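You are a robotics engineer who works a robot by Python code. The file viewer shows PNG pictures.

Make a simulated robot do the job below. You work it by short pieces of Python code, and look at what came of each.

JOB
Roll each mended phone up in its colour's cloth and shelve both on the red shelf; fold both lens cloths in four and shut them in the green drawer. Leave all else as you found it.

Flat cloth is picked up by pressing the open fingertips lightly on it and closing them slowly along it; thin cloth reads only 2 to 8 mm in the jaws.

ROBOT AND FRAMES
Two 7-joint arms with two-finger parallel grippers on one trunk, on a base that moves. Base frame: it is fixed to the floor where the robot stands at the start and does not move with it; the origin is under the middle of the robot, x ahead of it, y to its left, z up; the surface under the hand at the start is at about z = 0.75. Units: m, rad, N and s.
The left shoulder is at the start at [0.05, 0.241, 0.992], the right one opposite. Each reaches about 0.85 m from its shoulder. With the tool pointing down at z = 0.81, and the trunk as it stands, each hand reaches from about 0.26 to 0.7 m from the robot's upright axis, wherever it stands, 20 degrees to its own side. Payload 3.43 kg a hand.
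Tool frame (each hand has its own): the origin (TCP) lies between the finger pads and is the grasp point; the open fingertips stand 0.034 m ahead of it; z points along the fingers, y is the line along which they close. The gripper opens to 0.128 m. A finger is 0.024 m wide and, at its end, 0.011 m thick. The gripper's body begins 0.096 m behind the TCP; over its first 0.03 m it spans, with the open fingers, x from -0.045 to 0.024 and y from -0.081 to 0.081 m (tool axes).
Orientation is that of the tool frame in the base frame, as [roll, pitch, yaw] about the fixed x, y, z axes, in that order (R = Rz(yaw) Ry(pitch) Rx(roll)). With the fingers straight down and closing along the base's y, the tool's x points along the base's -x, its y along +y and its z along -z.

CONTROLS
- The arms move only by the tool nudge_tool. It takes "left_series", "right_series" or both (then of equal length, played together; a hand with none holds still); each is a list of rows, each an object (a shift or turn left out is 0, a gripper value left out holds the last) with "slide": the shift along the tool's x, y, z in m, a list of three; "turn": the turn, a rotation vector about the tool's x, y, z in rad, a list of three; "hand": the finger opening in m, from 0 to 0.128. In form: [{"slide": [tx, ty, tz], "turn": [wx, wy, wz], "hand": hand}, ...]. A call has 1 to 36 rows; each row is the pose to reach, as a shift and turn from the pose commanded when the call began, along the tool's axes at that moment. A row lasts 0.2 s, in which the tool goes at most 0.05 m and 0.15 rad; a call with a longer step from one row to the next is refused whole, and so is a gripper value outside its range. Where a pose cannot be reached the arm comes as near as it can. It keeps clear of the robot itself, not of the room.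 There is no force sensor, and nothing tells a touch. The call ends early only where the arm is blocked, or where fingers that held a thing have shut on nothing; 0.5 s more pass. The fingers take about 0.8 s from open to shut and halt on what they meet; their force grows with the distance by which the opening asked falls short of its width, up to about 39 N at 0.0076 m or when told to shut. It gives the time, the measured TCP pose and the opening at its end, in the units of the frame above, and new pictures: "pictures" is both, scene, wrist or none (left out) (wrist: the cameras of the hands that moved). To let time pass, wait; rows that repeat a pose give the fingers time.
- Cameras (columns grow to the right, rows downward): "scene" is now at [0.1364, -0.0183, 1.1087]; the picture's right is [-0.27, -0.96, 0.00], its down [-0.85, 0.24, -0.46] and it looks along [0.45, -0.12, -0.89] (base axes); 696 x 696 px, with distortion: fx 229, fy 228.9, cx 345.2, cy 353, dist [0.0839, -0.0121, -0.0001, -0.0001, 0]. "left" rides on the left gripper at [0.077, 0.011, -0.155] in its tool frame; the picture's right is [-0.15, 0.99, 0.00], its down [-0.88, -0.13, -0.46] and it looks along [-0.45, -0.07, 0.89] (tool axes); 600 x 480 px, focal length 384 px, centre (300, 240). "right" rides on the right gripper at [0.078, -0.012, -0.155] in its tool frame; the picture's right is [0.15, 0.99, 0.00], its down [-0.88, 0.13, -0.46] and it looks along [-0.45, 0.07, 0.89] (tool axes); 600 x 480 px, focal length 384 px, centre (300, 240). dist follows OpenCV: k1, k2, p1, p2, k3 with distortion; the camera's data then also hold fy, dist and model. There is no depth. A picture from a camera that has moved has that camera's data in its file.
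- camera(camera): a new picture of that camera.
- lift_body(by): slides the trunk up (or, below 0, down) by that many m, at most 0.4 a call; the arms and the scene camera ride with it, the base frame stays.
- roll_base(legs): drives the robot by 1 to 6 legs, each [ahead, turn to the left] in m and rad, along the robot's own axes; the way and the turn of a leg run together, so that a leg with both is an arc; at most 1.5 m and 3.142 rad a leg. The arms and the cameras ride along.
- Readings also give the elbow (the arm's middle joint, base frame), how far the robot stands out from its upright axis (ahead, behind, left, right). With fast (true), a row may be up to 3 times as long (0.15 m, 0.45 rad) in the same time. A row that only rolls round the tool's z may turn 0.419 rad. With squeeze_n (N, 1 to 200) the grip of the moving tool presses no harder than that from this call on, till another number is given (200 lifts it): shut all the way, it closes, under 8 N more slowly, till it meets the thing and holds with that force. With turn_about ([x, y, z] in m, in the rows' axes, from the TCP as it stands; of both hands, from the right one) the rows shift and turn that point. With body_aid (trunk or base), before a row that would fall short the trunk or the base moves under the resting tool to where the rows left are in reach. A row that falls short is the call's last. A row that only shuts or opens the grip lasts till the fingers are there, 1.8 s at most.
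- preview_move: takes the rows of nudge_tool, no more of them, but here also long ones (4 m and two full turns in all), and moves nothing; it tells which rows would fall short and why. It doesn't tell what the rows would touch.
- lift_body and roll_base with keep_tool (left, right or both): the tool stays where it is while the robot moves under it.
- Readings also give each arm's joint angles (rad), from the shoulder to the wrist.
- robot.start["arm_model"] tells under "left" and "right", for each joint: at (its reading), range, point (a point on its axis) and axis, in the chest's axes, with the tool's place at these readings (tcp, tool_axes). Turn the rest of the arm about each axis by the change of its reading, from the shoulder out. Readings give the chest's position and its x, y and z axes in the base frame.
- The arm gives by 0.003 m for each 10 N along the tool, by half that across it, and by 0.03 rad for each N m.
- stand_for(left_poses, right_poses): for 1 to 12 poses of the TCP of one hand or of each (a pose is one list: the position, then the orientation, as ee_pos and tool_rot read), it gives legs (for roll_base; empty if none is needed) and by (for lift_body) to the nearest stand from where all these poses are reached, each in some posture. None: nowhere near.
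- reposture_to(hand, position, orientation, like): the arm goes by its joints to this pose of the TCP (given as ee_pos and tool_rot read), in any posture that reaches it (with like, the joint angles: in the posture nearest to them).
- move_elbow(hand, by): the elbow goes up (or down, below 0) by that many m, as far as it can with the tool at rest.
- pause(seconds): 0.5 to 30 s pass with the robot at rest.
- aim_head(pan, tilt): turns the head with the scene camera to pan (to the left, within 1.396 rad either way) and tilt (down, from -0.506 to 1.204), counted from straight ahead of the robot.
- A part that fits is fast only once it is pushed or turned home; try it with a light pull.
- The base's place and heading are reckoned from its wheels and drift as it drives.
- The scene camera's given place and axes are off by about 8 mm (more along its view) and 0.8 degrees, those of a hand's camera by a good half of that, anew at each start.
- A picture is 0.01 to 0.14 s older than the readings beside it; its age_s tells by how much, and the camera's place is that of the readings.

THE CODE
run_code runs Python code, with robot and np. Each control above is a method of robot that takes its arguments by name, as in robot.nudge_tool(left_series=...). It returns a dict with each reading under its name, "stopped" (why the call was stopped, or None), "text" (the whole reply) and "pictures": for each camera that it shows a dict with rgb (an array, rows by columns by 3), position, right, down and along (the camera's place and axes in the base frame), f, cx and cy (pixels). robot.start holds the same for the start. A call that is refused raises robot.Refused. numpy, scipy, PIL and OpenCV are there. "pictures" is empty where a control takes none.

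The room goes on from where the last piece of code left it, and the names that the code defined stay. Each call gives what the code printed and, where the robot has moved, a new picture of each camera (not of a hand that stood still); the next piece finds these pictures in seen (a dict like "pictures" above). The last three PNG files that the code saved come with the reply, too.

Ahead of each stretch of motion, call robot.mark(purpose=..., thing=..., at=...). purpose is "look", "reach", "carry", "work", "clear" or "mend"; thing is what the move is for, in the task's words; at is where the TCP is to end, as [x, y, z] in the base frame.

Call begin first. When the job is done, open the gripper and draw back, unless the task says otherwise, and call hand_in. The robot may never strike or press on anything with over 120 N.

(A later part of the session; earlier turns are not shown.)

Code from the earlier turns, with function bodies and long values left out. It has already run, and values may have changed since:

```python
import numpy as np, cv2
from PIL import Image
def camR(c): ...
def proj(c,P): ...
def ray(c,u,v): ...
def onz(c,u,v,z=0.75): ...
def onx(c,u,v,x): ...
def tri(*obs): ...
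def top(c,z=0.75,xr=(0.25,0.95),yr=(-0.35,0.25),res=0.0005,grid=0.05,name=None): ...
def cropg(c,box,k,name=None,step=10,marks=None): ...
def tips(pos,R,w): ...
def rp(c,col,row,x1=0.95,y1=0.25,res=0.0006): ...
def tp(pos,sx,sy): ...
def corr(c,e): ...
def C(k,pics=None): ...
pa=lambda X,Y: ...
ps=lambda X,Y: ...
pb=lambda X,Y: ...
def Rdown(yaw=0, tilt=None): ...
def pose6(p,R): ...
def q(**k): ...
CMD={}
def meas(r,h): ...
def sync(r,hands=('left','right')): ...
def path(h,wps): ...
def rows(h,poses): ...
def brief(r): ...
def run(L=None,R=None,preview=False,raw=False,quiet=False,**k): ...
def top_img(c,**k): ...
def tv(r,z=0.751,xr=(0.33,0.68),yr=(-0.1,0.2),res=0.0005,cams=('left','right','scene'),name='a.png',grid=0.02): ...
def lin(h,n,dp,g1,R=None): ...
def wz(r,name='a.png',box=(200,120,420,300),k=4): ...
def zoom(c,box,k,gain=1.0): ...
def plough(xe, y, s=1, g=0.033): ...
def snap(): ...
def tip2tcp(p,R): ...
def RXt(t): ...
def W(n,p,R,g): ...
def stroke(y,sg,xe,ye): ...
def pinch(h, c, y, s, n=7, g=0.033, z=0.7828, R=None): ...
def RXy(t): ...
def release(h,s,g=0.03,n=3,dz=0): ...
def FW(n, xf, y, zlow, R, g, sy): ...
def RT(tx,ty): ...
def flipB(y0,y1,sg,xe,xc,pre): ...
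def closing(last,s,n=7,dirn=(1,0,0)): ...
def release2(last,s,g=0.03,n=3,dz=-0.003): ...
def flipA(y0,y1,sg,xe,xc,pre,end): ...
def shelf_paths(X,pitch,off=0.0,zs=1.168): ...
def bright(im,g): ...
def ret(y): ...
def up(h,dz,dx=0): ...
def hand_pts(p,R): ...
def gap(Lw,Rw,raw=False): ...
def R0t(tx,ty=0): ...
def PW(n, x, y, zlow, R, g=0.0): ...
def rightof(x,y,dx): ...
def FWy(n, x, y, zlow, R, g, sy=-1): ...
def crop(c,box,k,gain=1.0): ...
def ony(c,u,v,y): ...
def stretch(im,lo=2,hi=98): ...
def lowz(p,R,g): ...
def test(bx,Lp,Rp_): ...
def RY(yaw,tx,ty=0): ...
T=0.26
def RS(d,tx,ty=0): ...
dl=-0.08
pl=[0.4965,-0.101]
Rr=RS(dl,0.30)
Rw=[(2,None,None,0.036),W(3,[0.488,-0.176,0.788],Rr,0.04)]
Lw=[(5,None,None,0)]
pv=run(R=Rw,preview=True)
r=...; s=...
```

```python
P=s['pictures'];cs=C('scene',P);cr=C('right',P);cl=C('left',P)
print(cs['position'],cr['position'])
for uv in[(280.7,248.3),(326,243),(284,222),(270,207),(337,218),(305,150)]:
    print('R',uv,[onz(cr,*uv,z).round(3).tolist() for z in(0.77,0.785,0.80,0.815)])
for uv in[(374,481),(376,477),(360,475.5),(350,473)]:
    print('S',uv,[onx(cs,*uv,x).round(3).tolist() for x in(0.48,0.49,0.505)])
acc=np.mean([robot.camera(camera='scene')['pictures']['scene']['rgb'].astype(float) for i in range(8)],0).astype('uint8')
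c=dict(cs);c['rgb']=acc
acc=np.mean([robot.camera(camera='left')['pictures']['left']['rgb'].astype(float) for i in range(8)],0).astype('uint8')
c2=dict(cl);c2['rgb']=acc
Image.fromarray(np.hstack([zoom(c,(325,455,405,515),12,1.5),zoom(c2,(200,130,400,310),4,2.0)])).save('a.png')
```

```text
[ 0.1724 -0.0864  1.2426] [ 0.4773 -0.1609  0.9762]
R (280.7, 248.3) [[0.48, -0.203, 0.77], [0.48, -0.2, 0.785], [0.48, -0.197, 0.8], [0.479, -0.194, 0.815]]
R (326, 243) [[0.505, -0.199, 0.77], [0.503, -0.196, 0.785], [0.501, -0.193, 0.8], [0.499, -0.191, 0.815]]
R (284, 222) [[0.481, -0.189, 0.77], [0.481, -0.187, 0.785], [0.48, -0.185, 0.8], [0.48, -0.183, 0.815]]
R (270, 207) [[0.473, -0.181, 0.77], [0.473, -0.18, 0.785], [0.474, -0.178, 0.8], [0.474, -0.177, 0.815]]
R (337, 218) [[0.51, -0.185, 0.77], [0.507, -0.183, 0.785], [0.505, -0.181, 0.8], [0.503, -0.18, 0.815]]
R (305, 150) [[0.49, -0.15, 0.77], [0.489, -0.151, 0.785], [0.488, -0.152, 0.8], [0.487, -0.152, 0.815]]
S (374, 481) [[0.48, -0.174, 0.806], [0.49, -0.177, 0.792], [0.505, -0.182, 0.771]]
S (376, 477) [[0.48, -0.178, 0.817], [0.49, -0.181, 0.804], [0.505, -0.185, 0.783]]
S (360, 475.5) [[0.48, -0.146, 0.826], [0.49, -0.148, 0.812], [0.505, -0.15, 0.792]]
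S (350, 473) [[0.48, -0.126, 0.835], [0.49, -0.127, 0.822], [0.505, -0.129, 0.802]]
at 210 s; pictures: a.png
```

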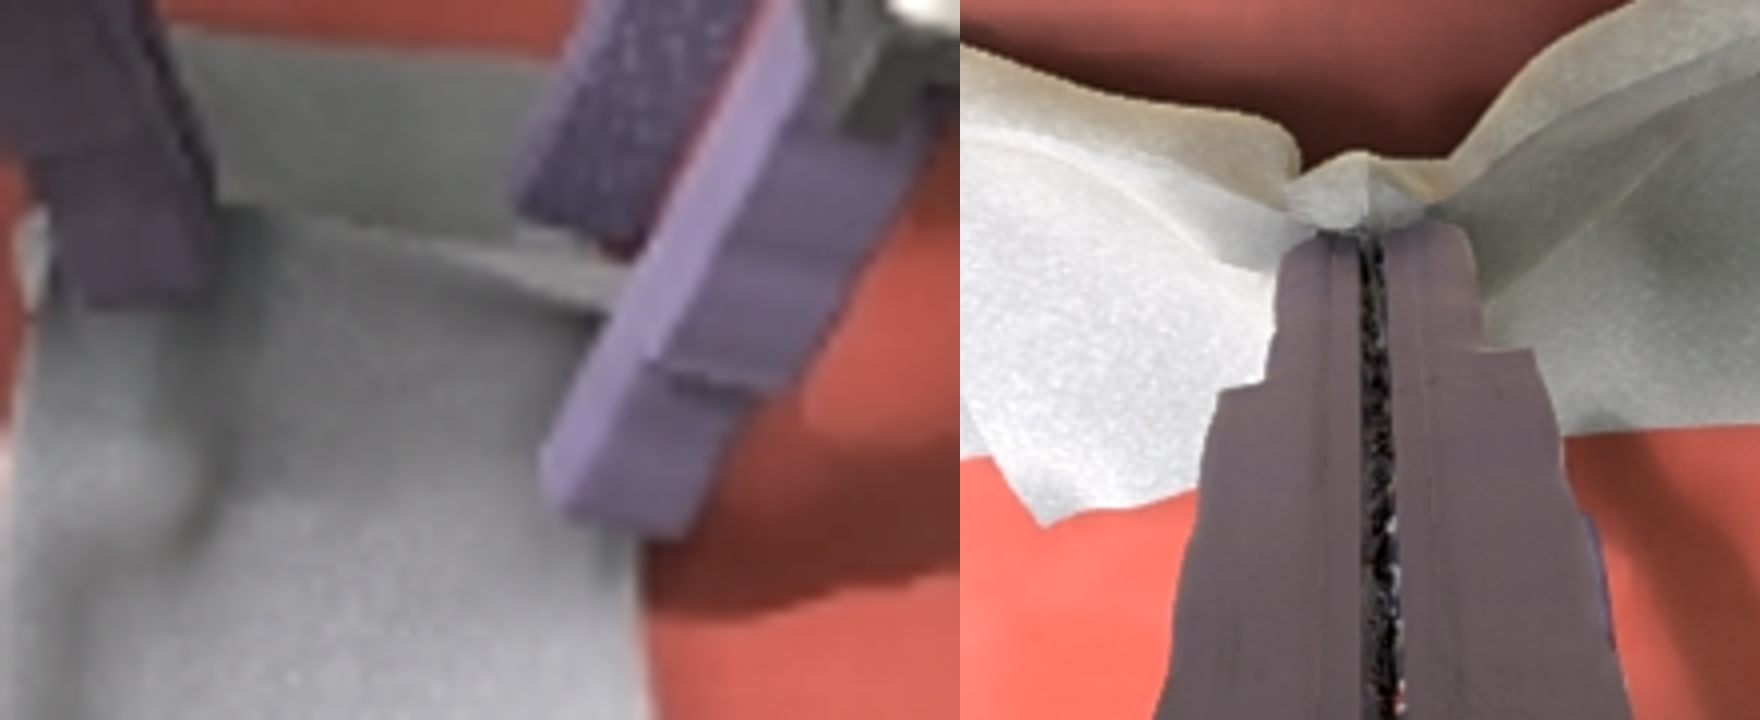

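```python
Rw=[W(2,[0.490,-0.174,0.782],Rr,0.034),W(5,[0.490,-0.174,0.782],Rr,0.0),W(1,[0.490,-0.174,0.783],Rr,0.0),W(2,[0.490,-0.177,0.803],RS(dl,0.28),0.0),W(6,[0.515,-0.178,0.872],RS(0,0.28),0.0)]
Lw=[(8,None,None,0),W(2,pl+[0.817],RS(dl,-T),0),W(6,[0.515,-0.0995,0.885],RS(0,-T),0)]
print(gap(Lw,Rw))
pv=run(L=Lw,R=Rw,preview=True)
if 'every row is in reach' in pv['text']:
    robot.mark(purpose="work",thing="grey lens cloth: hold both layers and lift the middle until the halves hang",at=[float(v) for v in Rw[-1][1]])
    r=run(L=Lw,R=Rw,pictures='both')
    s=snap();P=s['pictures']
    Image.fromarray(np.hstack([zoom(P['scene'],(300,410,430,560),6,1.4),zoom(P['left'],(190,100,415,325),4,1.8)])).save('b.png')
```

```text
[0.027 0.026 0.026 0.026 0.026 0.026 0.026 0.026 0.027 0.032 0.034 0.034 0.034 0.035 0.036 0.034]
left 16 max step 0.0181 0.013
right 16 max step 0.0142 0.013
every row is in reach
left [ 0.5152 -0.0916  0.9176] w 0.0018 err mm [ 0.2 -0.8 -0.3] rot [-0.004 -0.002 -0.001] q [1.778, 0.208, -1.691, 1.237, 1.929, -1.342, -0.572] elb [0.34, 0.215, 1.143]
right [ 0.5154 -0.1863  0.9041] w 0.0078 err mm [ 0.4  1.1 -0.6] rot [ 0.001  0.002 -0.001] q [1.792, 0.579, -1.751, 1.454, -1.19, 1.328, -0.738] elb [0.305, -0.466, 1.137]
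t 219.7 stopped None base [-0.0079, -0.0706, 0.0] chest [-0.0106, -0.0719, 1.0813]
at 220 s; pictures: scene, right, left, b.png
```

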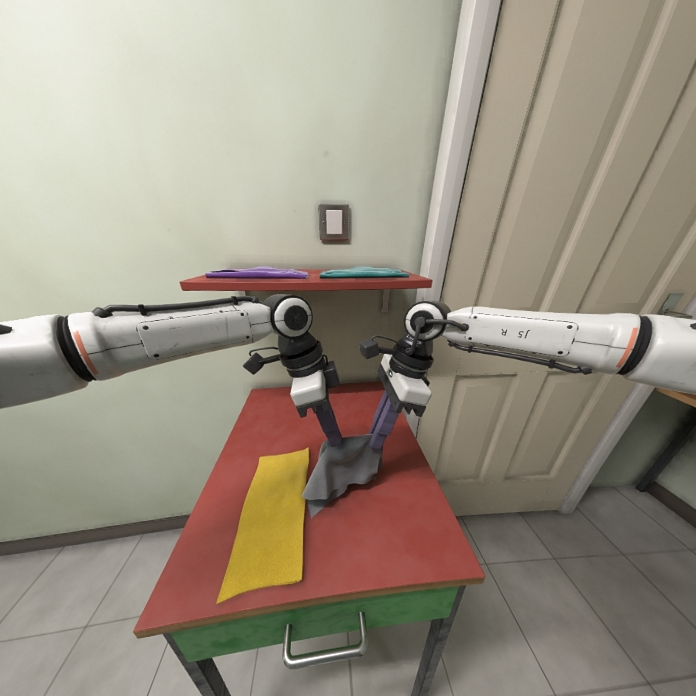

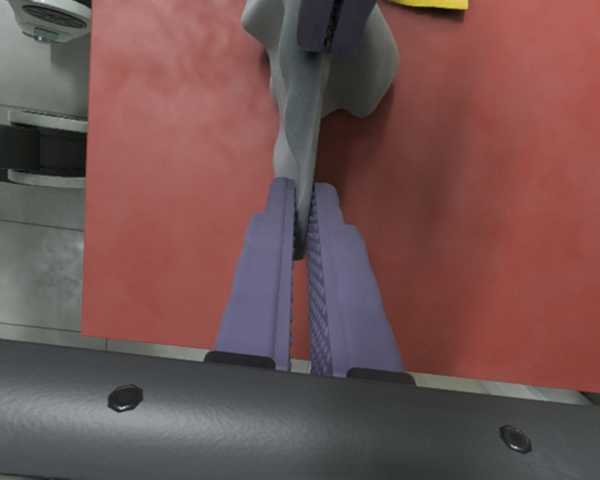

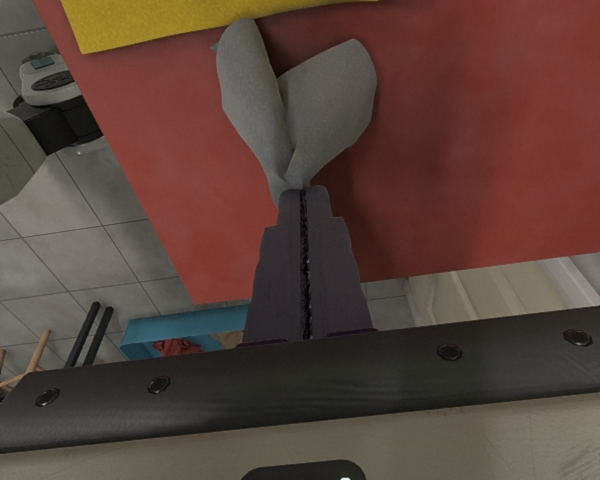

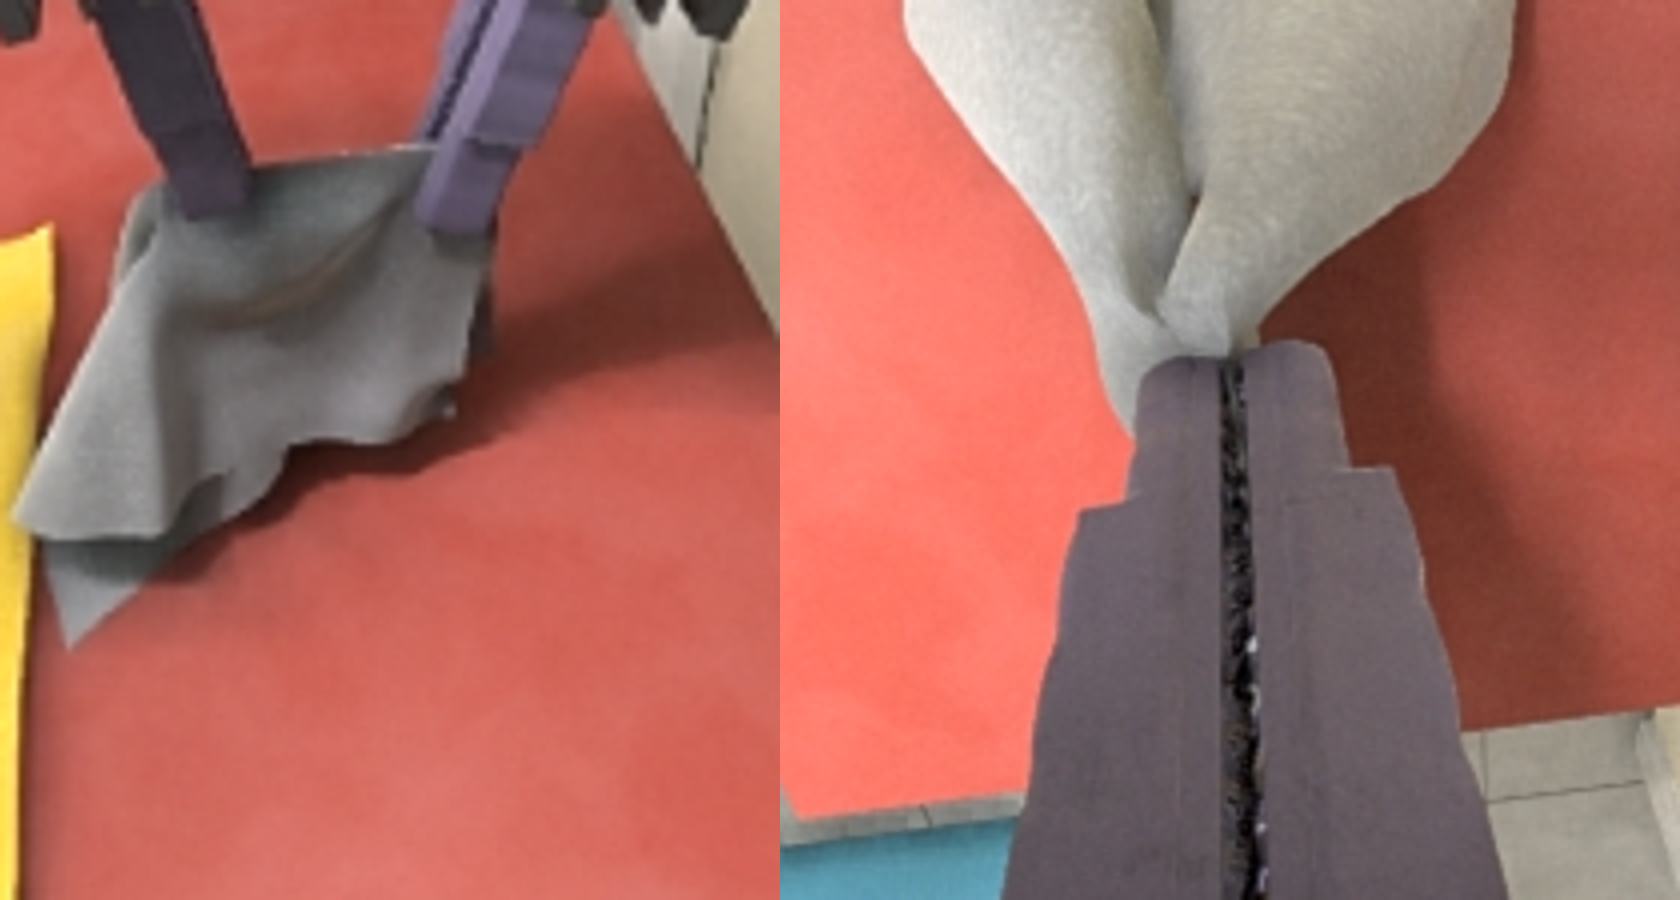

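```python
Lw=[W(2,[0.515,-0.0985,0.886],RS(0,-T),0.03),W(3,[0.512,-0.06,0.92],RS(0,-0.35),0.03),W(7,[0.50,0.07,0.93],RS(0,-0.45),0.03),(2,None,None,None)]
Rw=[W(3,[0.515,-0.178,0.878],RS(0,0.28),0.0),W(4,[0.51,-0.17,0.94],RS(0,0.22),0.0),W(7,[0.50,-0.105,1.015],RS(0,0.05),0.0)]
print(gap(Lw,Rw))
pv=run(L=Lw,R=Rw,preview=True)
if 'every row is in reach' in pv['text']:
    robot.mark(purpose="mend",thing="grey lens cloth: hang it by one edge so that it falls open",at=[float(v) for v in Rw[-1][1]])
    r=run(L=Lw,R=Rw,pictures='both')
    s=snap();P=s['pictures']
    Image.fromarray(zoom(P['scene'],(270,330,450,550),5,1.4)).save('b.png')
```

```text
[0.035 0.036 0.043 0.057 0.075 0.094 0.117 0.138 0.156 0.169 0.175 0.171 0.159 0.145]
left 14 max step 0.0255 0.03
right 14 max step 0.0199 0.024
every row is in reach
left [0.5004 0.085  0.9606] w 0.0296 err mm [ 0.4  0.2 -0. ] rot [ 0.001 -0.005 -0.001] q [1.78, 0.78, -1.588, 1.517, 2.04, -1.4, -0.836] elb [0.268, 0.374, 1.13]
right [ 0.5006 -0.1061  1.0485] w 0.0078 err mm [ 0.6  0.6 -0.5] rot [-0.001  0.    -0.004] q [2.049, 0.173, -1.686, 1.108, -1.105, 1.712, -0.613] elb [0.315, -0.346, 1.222]
t 223.8 stopped None base [-0.0079, -0.0706, 0.0] chest [-0.0106, -0.0719, 1.0813]
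at 224 s; pictures: scene, right, left, b.png
```

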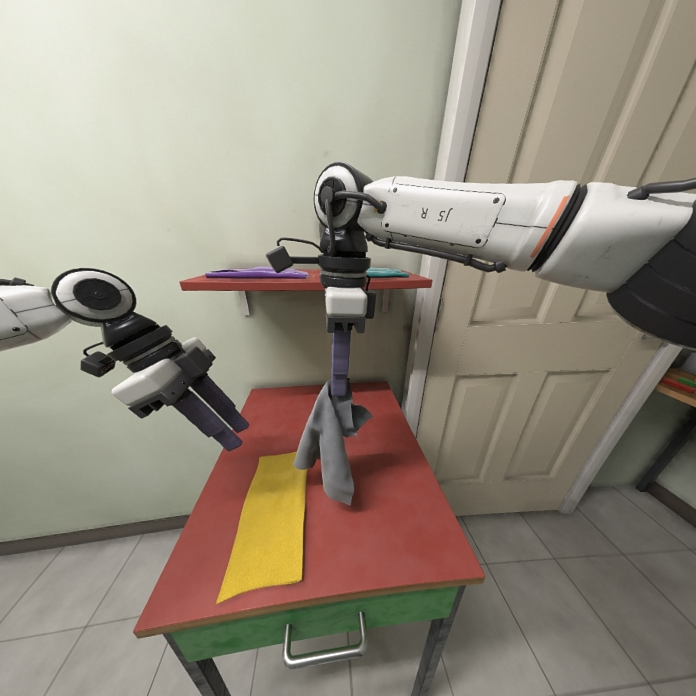

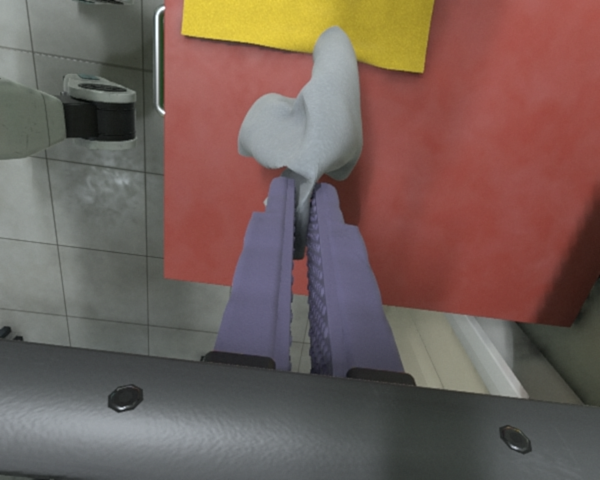

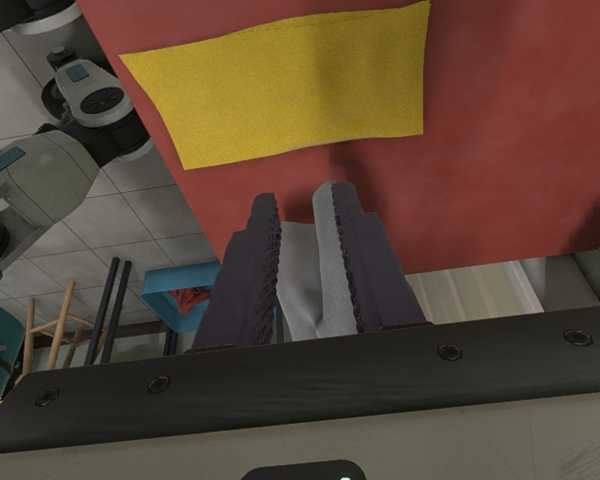

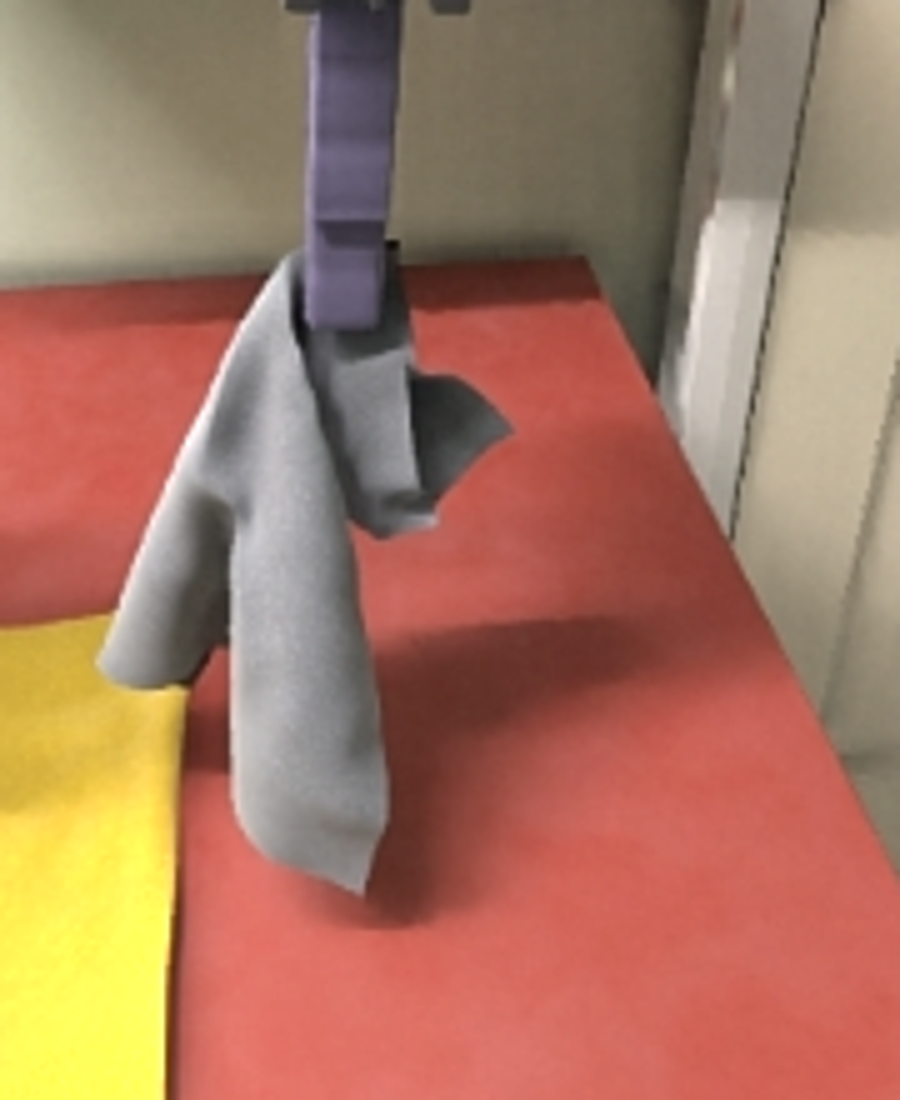

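```python
Rw=[W(2,[0.50,-0.112,0.985],RS(0,0.06),0),W(2,[0.50,-0.137,0.945],RS(0,0.1),0),W(3,[0.50,-0.19,0.885],RS(0,0.17),0),W(3,[0.50,-0.25,0.82],RS(0,0.24),0),W(3,[0.50,-0.298,0.768],RS(0,0.3),0)]
pv=run(R=Rw,preview=True)
if 'every row is in reach' in pv['text']:
    robot.mark(purpose="mend",thing="grey lens cloth: lay it out by trailing",at=[float(v) for v in Rw[-1][1]])
    r=run(R=Rw,pictures='both')
    s=snap();P=s['pictures']
    tv(s,z=0.755,xr=(0.34,0.68),yr=(-0.36,0.0),res=0.0006,name='a.png')
    Image.fromarray(zoom(P['scene'],(290,420,480,580),5,1.3)).save('b.png')
```

```text
right 13 max step 0.0312 0.023
every row is in reach
left [0.5003 0.0851 0.9607] w 0.0296 err mm [0.3 0.3 0.1] rot [ 0.001 -0.005 -0.001] q [1.778, 0.78, -1.59, 1.518, 2.04, -1.398, -0.836] elb [0.268, 0.374, 1.13]
right [ 0.5004 -0.3086  0.8004] w 0.0078 err mm [ 0.4 -0.6 -0.1] rot [-0.003  0.002  0.003] q [1.627, 0.874, -1.831, 1.525, -1.269, 1.189, -1.004] elb [0.254, -0.538, 1.089]
t 229.7 stopped None base [-0.0079, -0.0706, 0.0] chest [-0.0107, -0.0718, 1.082]
at 230 s; pictures: scene, right, a.png, b.png
```

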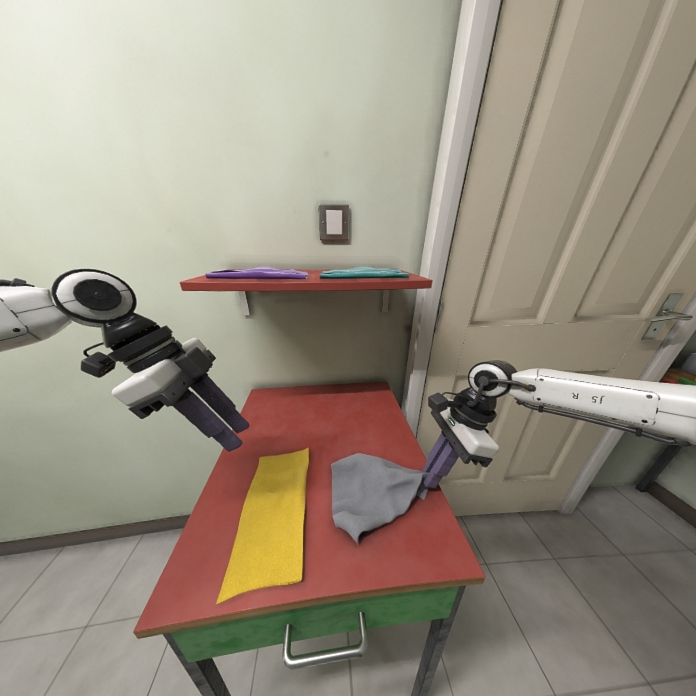

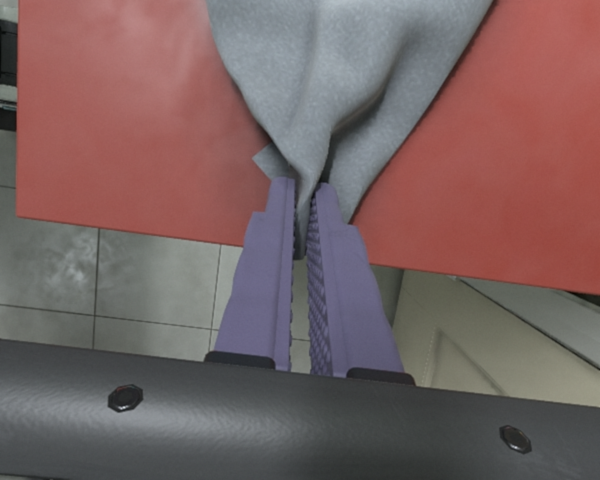

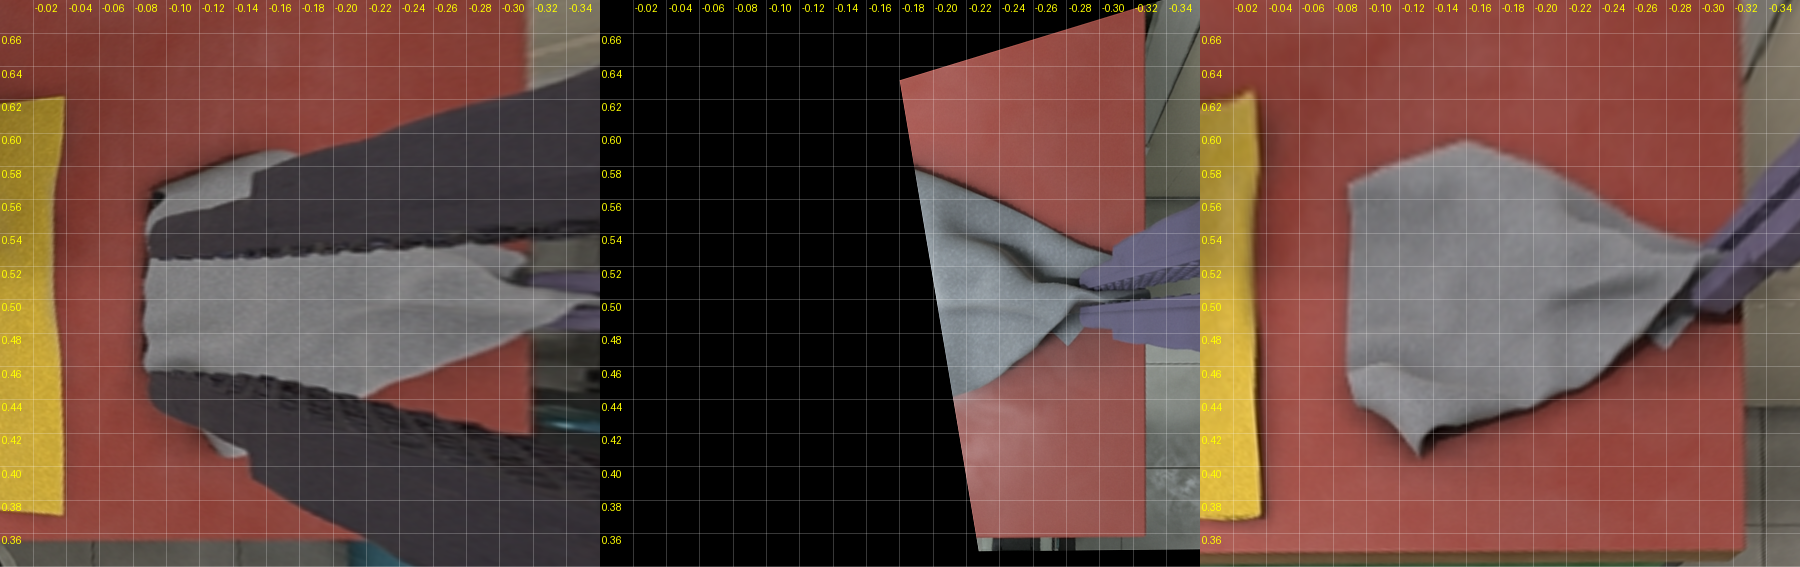

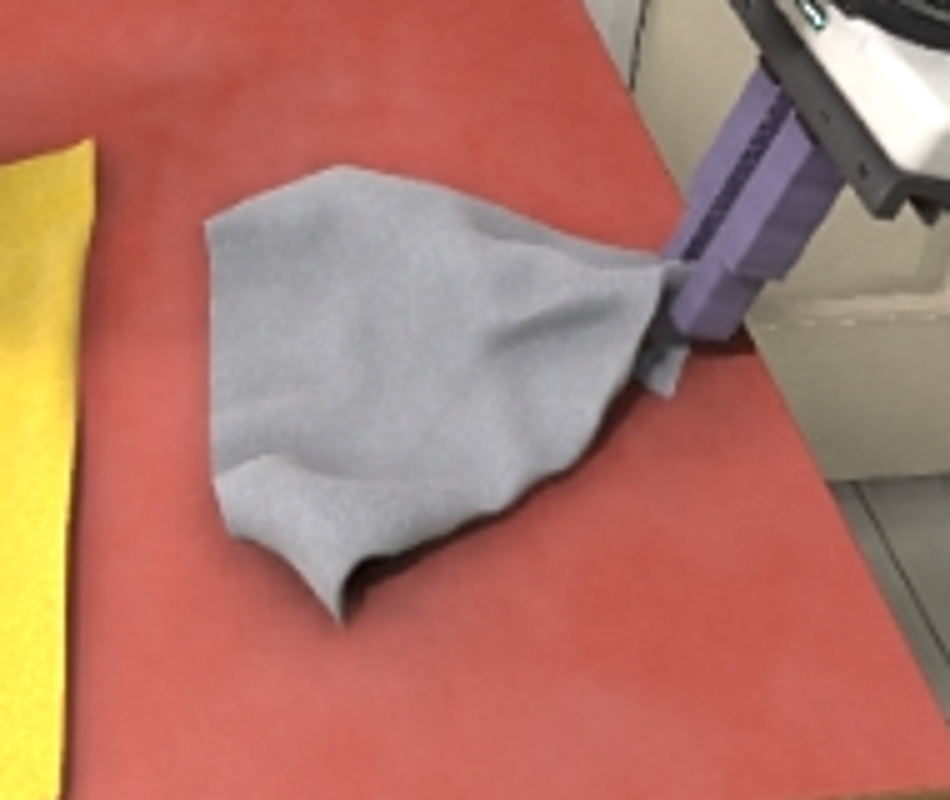

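```python
Lw=[W(8,[0.495,-0.098,0.805],RS(0,-0.1),0.034)]
print(gap(Lw,[(8,None,None,None)]))
pv=run(L=Lw,preview=True)
if 'every row is in reach' in pv['text']:
    robot.mark(purpose="mend",thing="grey lens cloth: reach for the middle of its left edge",at=[float(v) for v in Lw[-1][1]])
    r=run(L=Lw,pictures='both')
    s=snap();P=s['pictures']
    tv(s,z=0.753,xr=(0.38,0.62),yr=(-0.22,-0.05),res=0.0003,name='a.png',cams=('left','scene'),grid=0.01)
    Image.fromarray(zoom(P['left'],(60,90,540,340),3,1.7)).save('b.png')
```

```text
[0.302 0.285 0.266 0.233 0.198 0.167 0.143 0.126]
left 8 max step 0.0343 0.044
every row is in reach
left [ 0.495  -0.0947  0.8386] w 0.0328 err mm [ 0.  -0.1 -0.2] rot [ 0.001  0.    -0.002] q [1.702, 0.115, -1.798, 1.264, 1.806, -1.323, -0.468] elb [0.347, 0.187, 1.117]
right [ 0.5004 -0.308   0.8005] w 0.0078 err mm [0.4 0.  0. ] rot [-0.003  0.002  0.003] q [1.628, 0.873, -1.829, 1.525, -1.267, 1.19, -1.004] elb [0.254, -0.538, 1.088]
t 232.1 stopped None base [-0.0079, -0.0706, 0.0] chest [-0.0107, -0.0718, 1.0813]
at 232 s; pictures: scene, left, a.png, b.png
```

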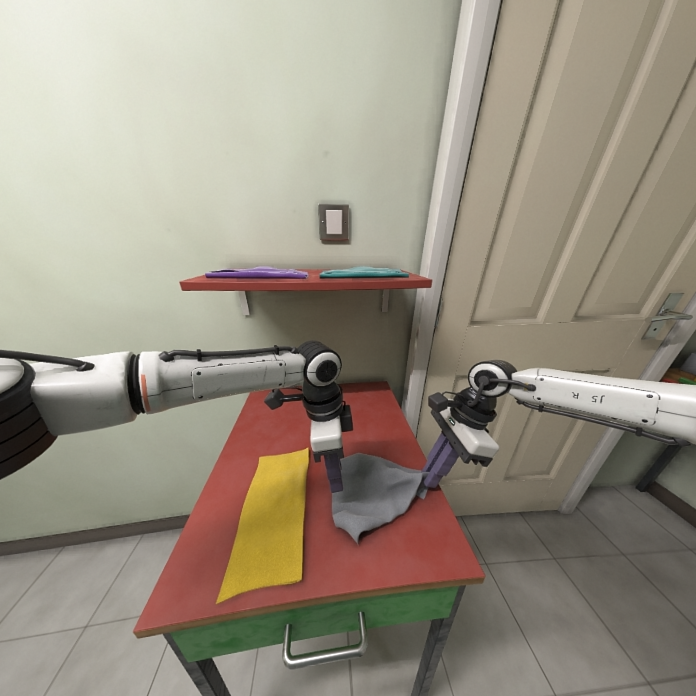

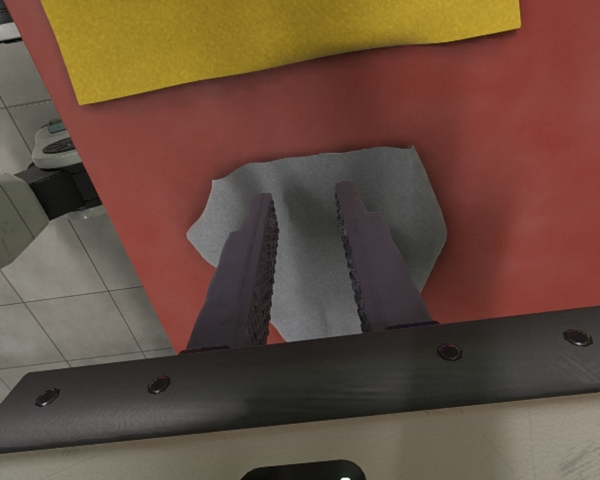

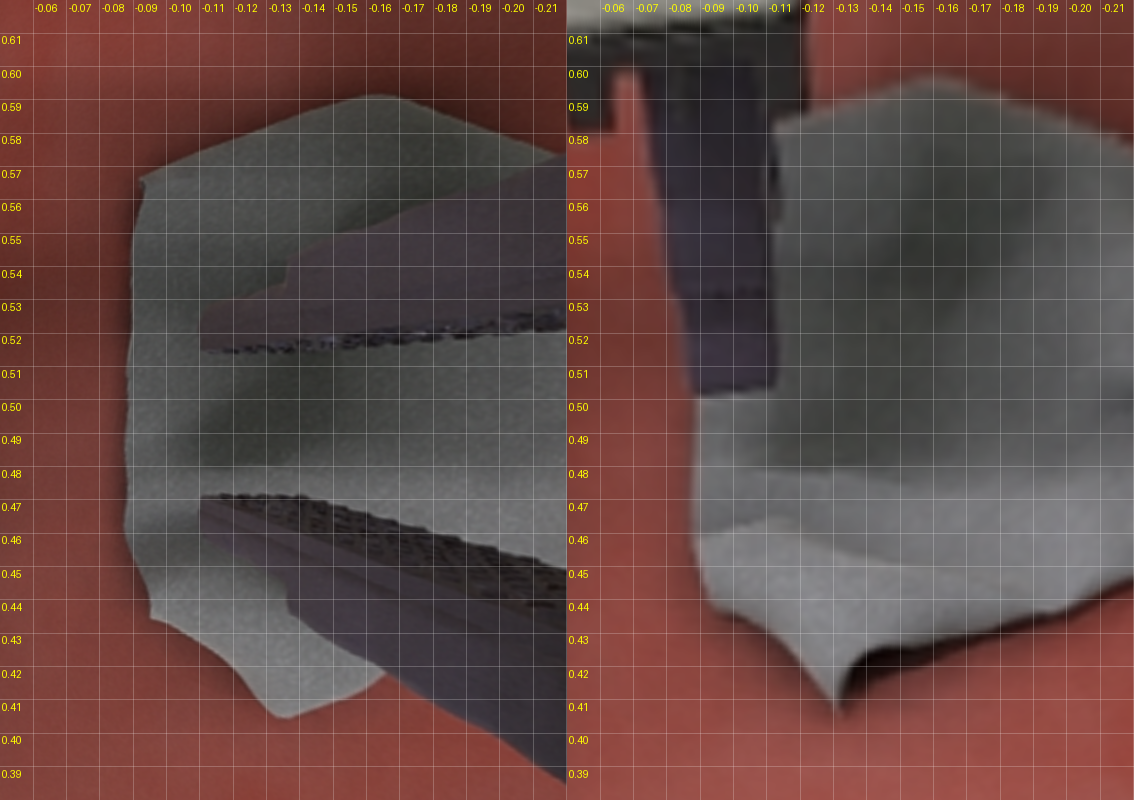

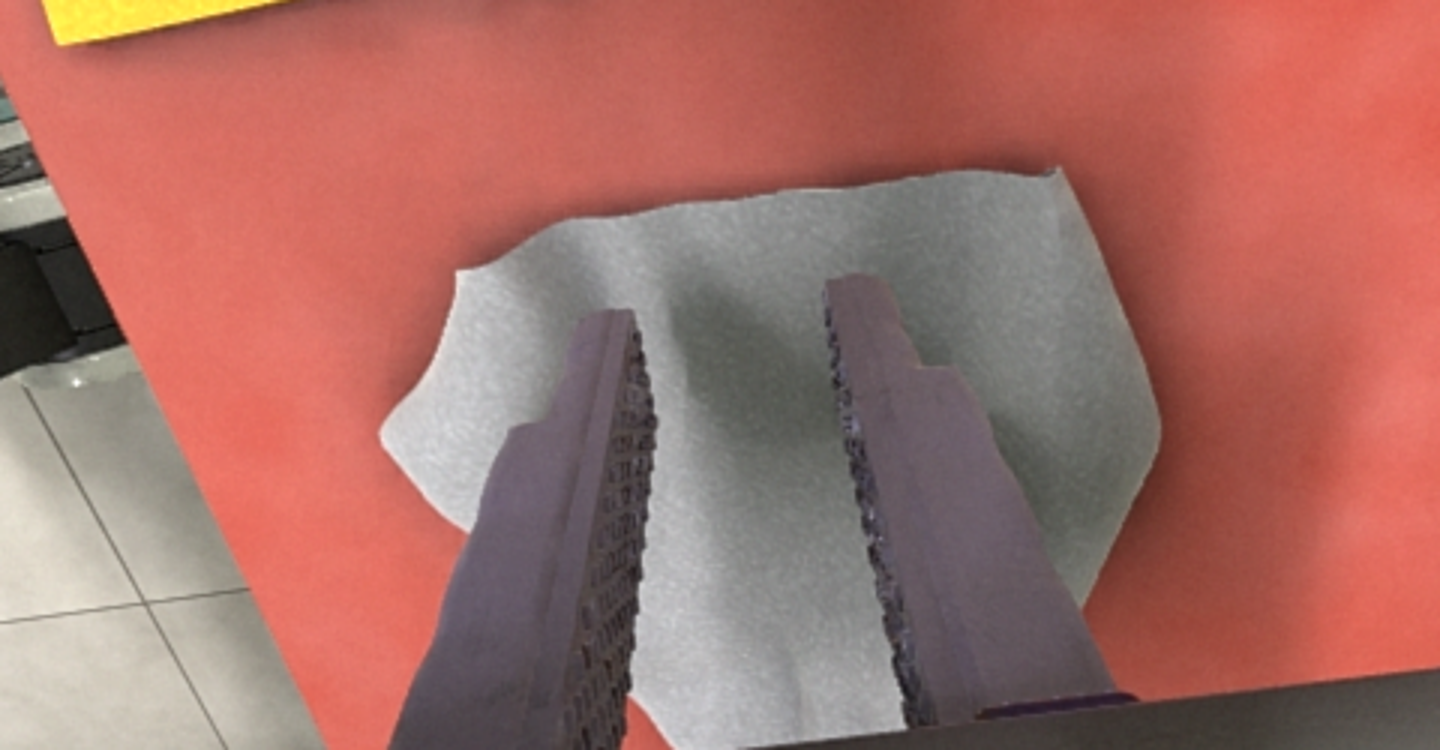

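```python
La=path('left',[W(4,[0.495,-0.103,0.758],RS(0,0),0.034),W(2,[0.495,-0.103,0.7488],RS(0,0),0.034)])
La+=closing(La[-1],0,n=7)
robot.mark(purpose="mend",thing="grey lens cloth: pinch the middle of its left edge",at=[float(v) for v in La[-1][0]])
r=run(L=La,raw=True,pictures='both')
wz(r,box=(140,100,460,320),k=3)
print(r['left_grip_width'])
if r['left_grip_width']>0.001:
    Lw=[W(2,[0.495,-0.103,0.782],RS(0,0),0),W(6,[0.492,-0.094,0.895],RS(0,0),0)]
    Rw=[W(2,[0.499,-0.299,0.776],RS(0,0.3),0),W(6,[0.492,-0.291,0.881],RS(0,0.3),0)]
    pv=run(L=Lw,R=Rw,preview=True)
    if 'every row is in reach' in pv['text']:
        robot.mark(purpose="work",thing="grey lens cloth: lift by the mid-line for the first fold",at=[float(v) for v in Lw[-1][1]])
        r=run(L=Lw,R=Rw,pictures='both')
        s=snap();P=s['pictures']
        Image.fromarray(zoom(P['scene'],(290,390,480,560),5,1.3)).save('b.png')
```

```text
left [ 0.4959 -0.1036  0.7852] w 0.0018 err mm [ 0.9 -0.6  1.9] rot [ 0.003 -0.007 -0.002] q [1.616, -0.003, -1.857, 1.141, 1.726, -1.33, -0.452] elb [0.349, 0.15, 1.09]
right [ 0.5003 -0.3082  0.8005] w 0.0078 err mm [ 0.3 -0.2  0. ] rot [-0.003  0.002  0.003] q [1.628, 0.874, -1.829, 1.525, -1.267, 1.19, -1.004] elb [0.254, -0.538, 1.088]
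t 241.3 stopped None base [-0.0079, -0.0706, 0.0] chest [-0.0109, -0.0719, 1.0813]
0.0018
left 8 max step 0.0205 0.0
right 8 max step 0.0263 0.0
every row is in reach
left [ 0.4921 -0.0941  0.9288] w 0.0018 err mm [ 0.1 -0.1 -0.2] rot [0.004 0.004 0.   ] q [1.85, 0.042, -1.724, 1.162, 1.885, -1.56, -0.478] elb [0.3381, 0.163, 1.163]
right [ 0.4925 -0.301   0.913 ] w 0.0078 err mm [ 0.5  0.  -0.5] rot [-0.003  0.002  0.003] q [1.838, 0.887, -1.77, 1.569, -1.168, 1.4, -0.922] elb [0.245, -0.54, 1.132]
t 243.4 stopped None base [-0.0079, -0.0706, 0.0] chest [-0.0105, -0.0719, 1.0804]
at 244 s; pictures: scene, right, left, a.png, b.png
```

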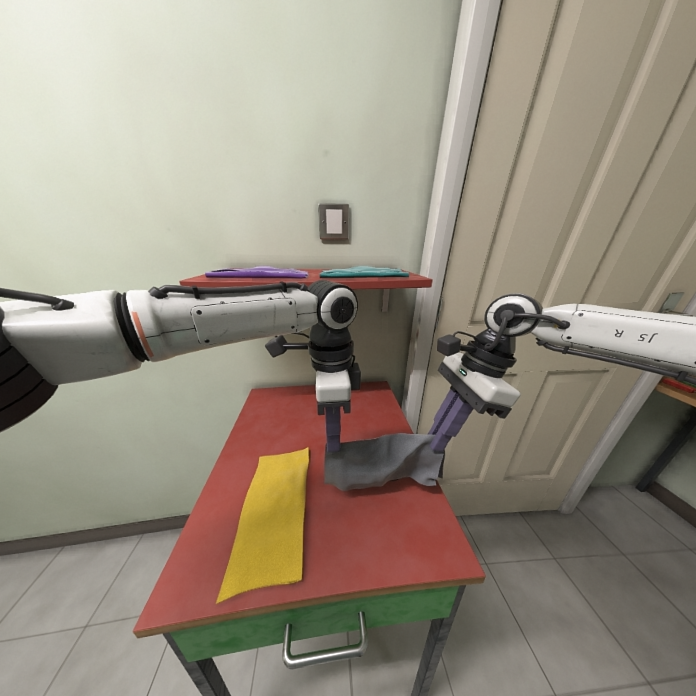

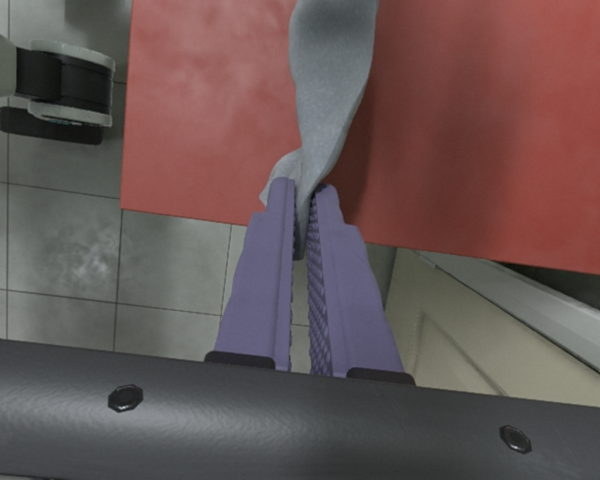

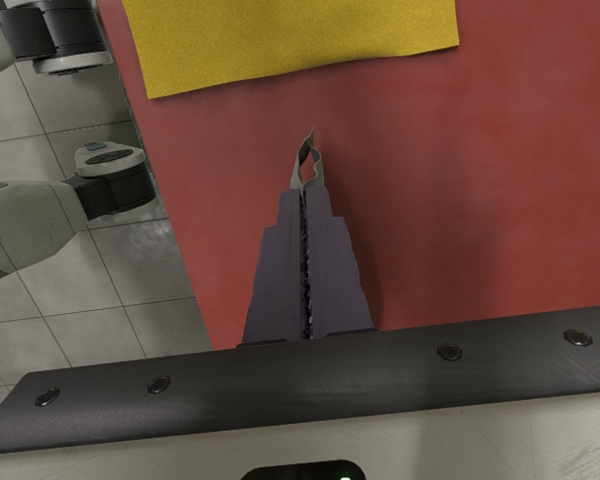

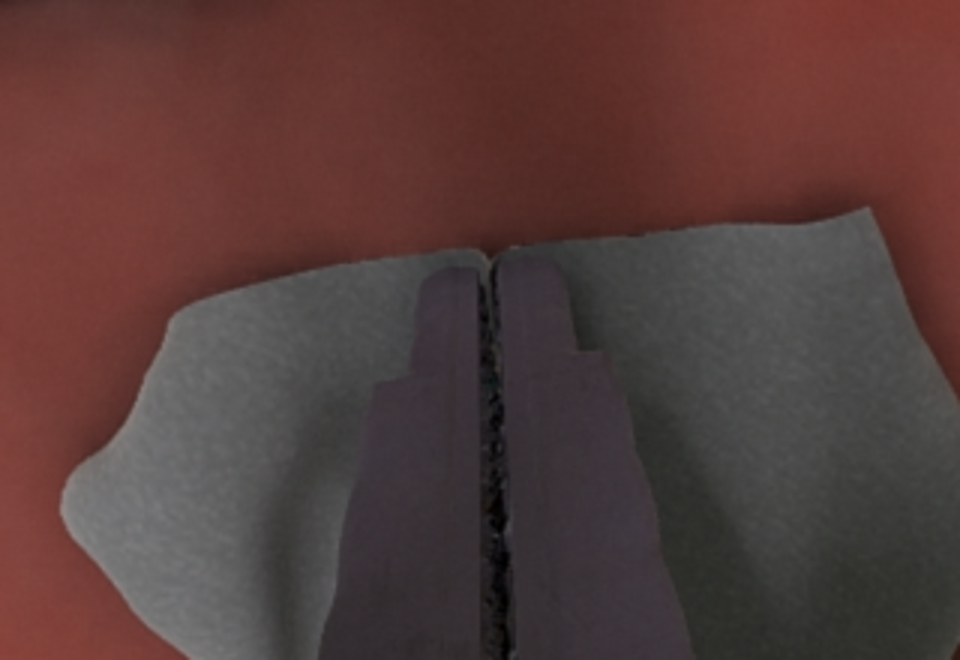

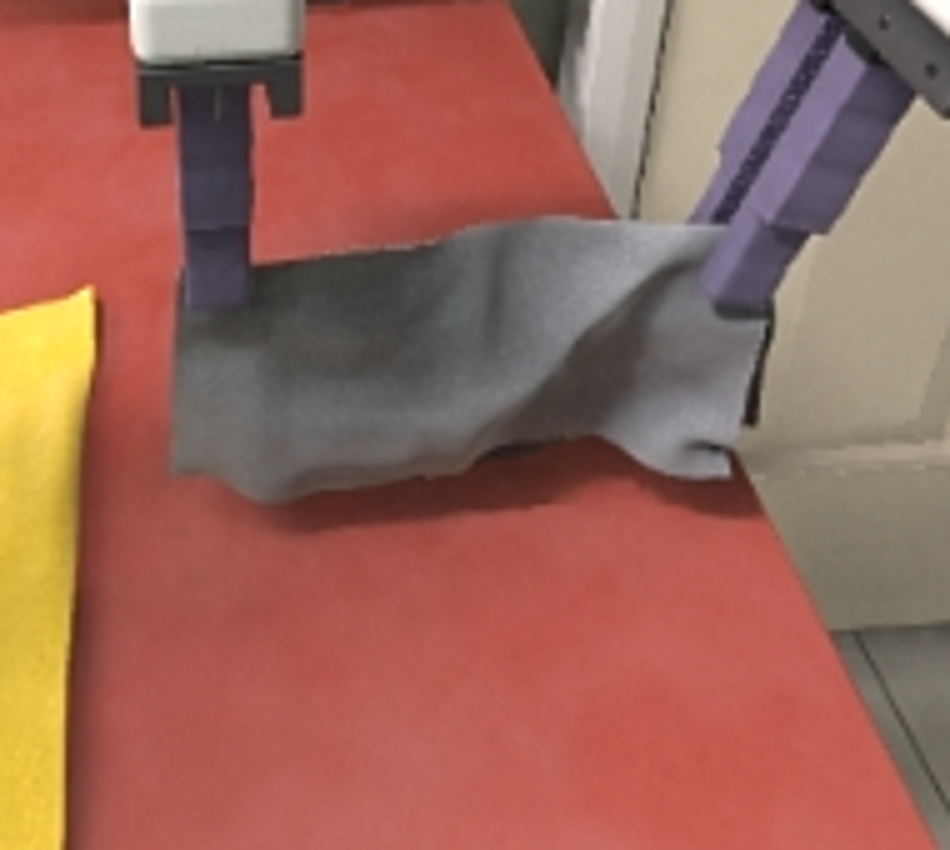

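```python
s=snap();P=s['pictures'];cs=C('scene',P);cl=C('left',P);cr=C('right',P)
acc=np.mean([robot.camera(camera='left')['pictures']['left']['rgb'].astype(float) for i in range(6)],0).astype('uint8'); c2=dict(cl);c2['rgb']=acc
acc=np.mean([robot.camera(camera='scene')['pictures']['scene']['rgb'].astype(float) for i in range(6)],0).astype('uint8'); c=dict(cs);c['rgb']=acc
Image.fromarray(np.hstack([zoom(c2,(270,115,345,205),10,2.0),zoom(cr,(240,110,360,260),6,1.4)])).save('a.png')
Image.fromarray(zoom(c,(315,420,455,500),10,1.6)).save('b.png')
for uv in[(324.5,484),(345,490),(385,484),(409,477),(436,485),(441,475),(400,433),(342,443),(432,435)]:
    print(uv,[onx(cs,*uv,x).round(3).tolist() for x in(0.48,0.492,0.504)])
```

```text
(324.5, 484) [[0.48, -0.075, 0.811], [0.492, -0.075, 0.794], [0.504, -0.074, 0.777]]
(345, 490) [[0.48, -0.116, 0.787], [0.492, -0.117, 0.77], [0.504, -0.118, 0.752]]
(385, 484) [[0.48, -0.198, 0.795], [0.492, -0.202, 0.777], [0.504, -0.206, 0.76]]
(409, 477) [[0.48, -0.246, 0.81], [0.492, -0.252, 0.793], [0.504, -0.259, 0.776]]
(436, 485) [[0.48, -0.307, 0.78], [0.492, -0.315, 0.762], [0.504, -0.324, 0.744]]
(441, 475) [[0.48, -0.313, 0.809], [0.492, -0.321, 0.793], [0.504, -0.33, 0.776]]
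(400, 433) [[0.48, -0.216, 0.928], [0.492, -0.222, 0.916], [0.504, -0.227, 0.904]]
(342, 443) [[0.48, -0.11, 0.914], [0.492, -0.111, 0.901], [0.504, -0.112, 0.888]]
(432, 435) [[0.48, -0.278, 0.919], [0.492, -0.285, 0.906], [0.504, -0.292, 0.893]]
at 244 s; pictures: a.png, b.png
```

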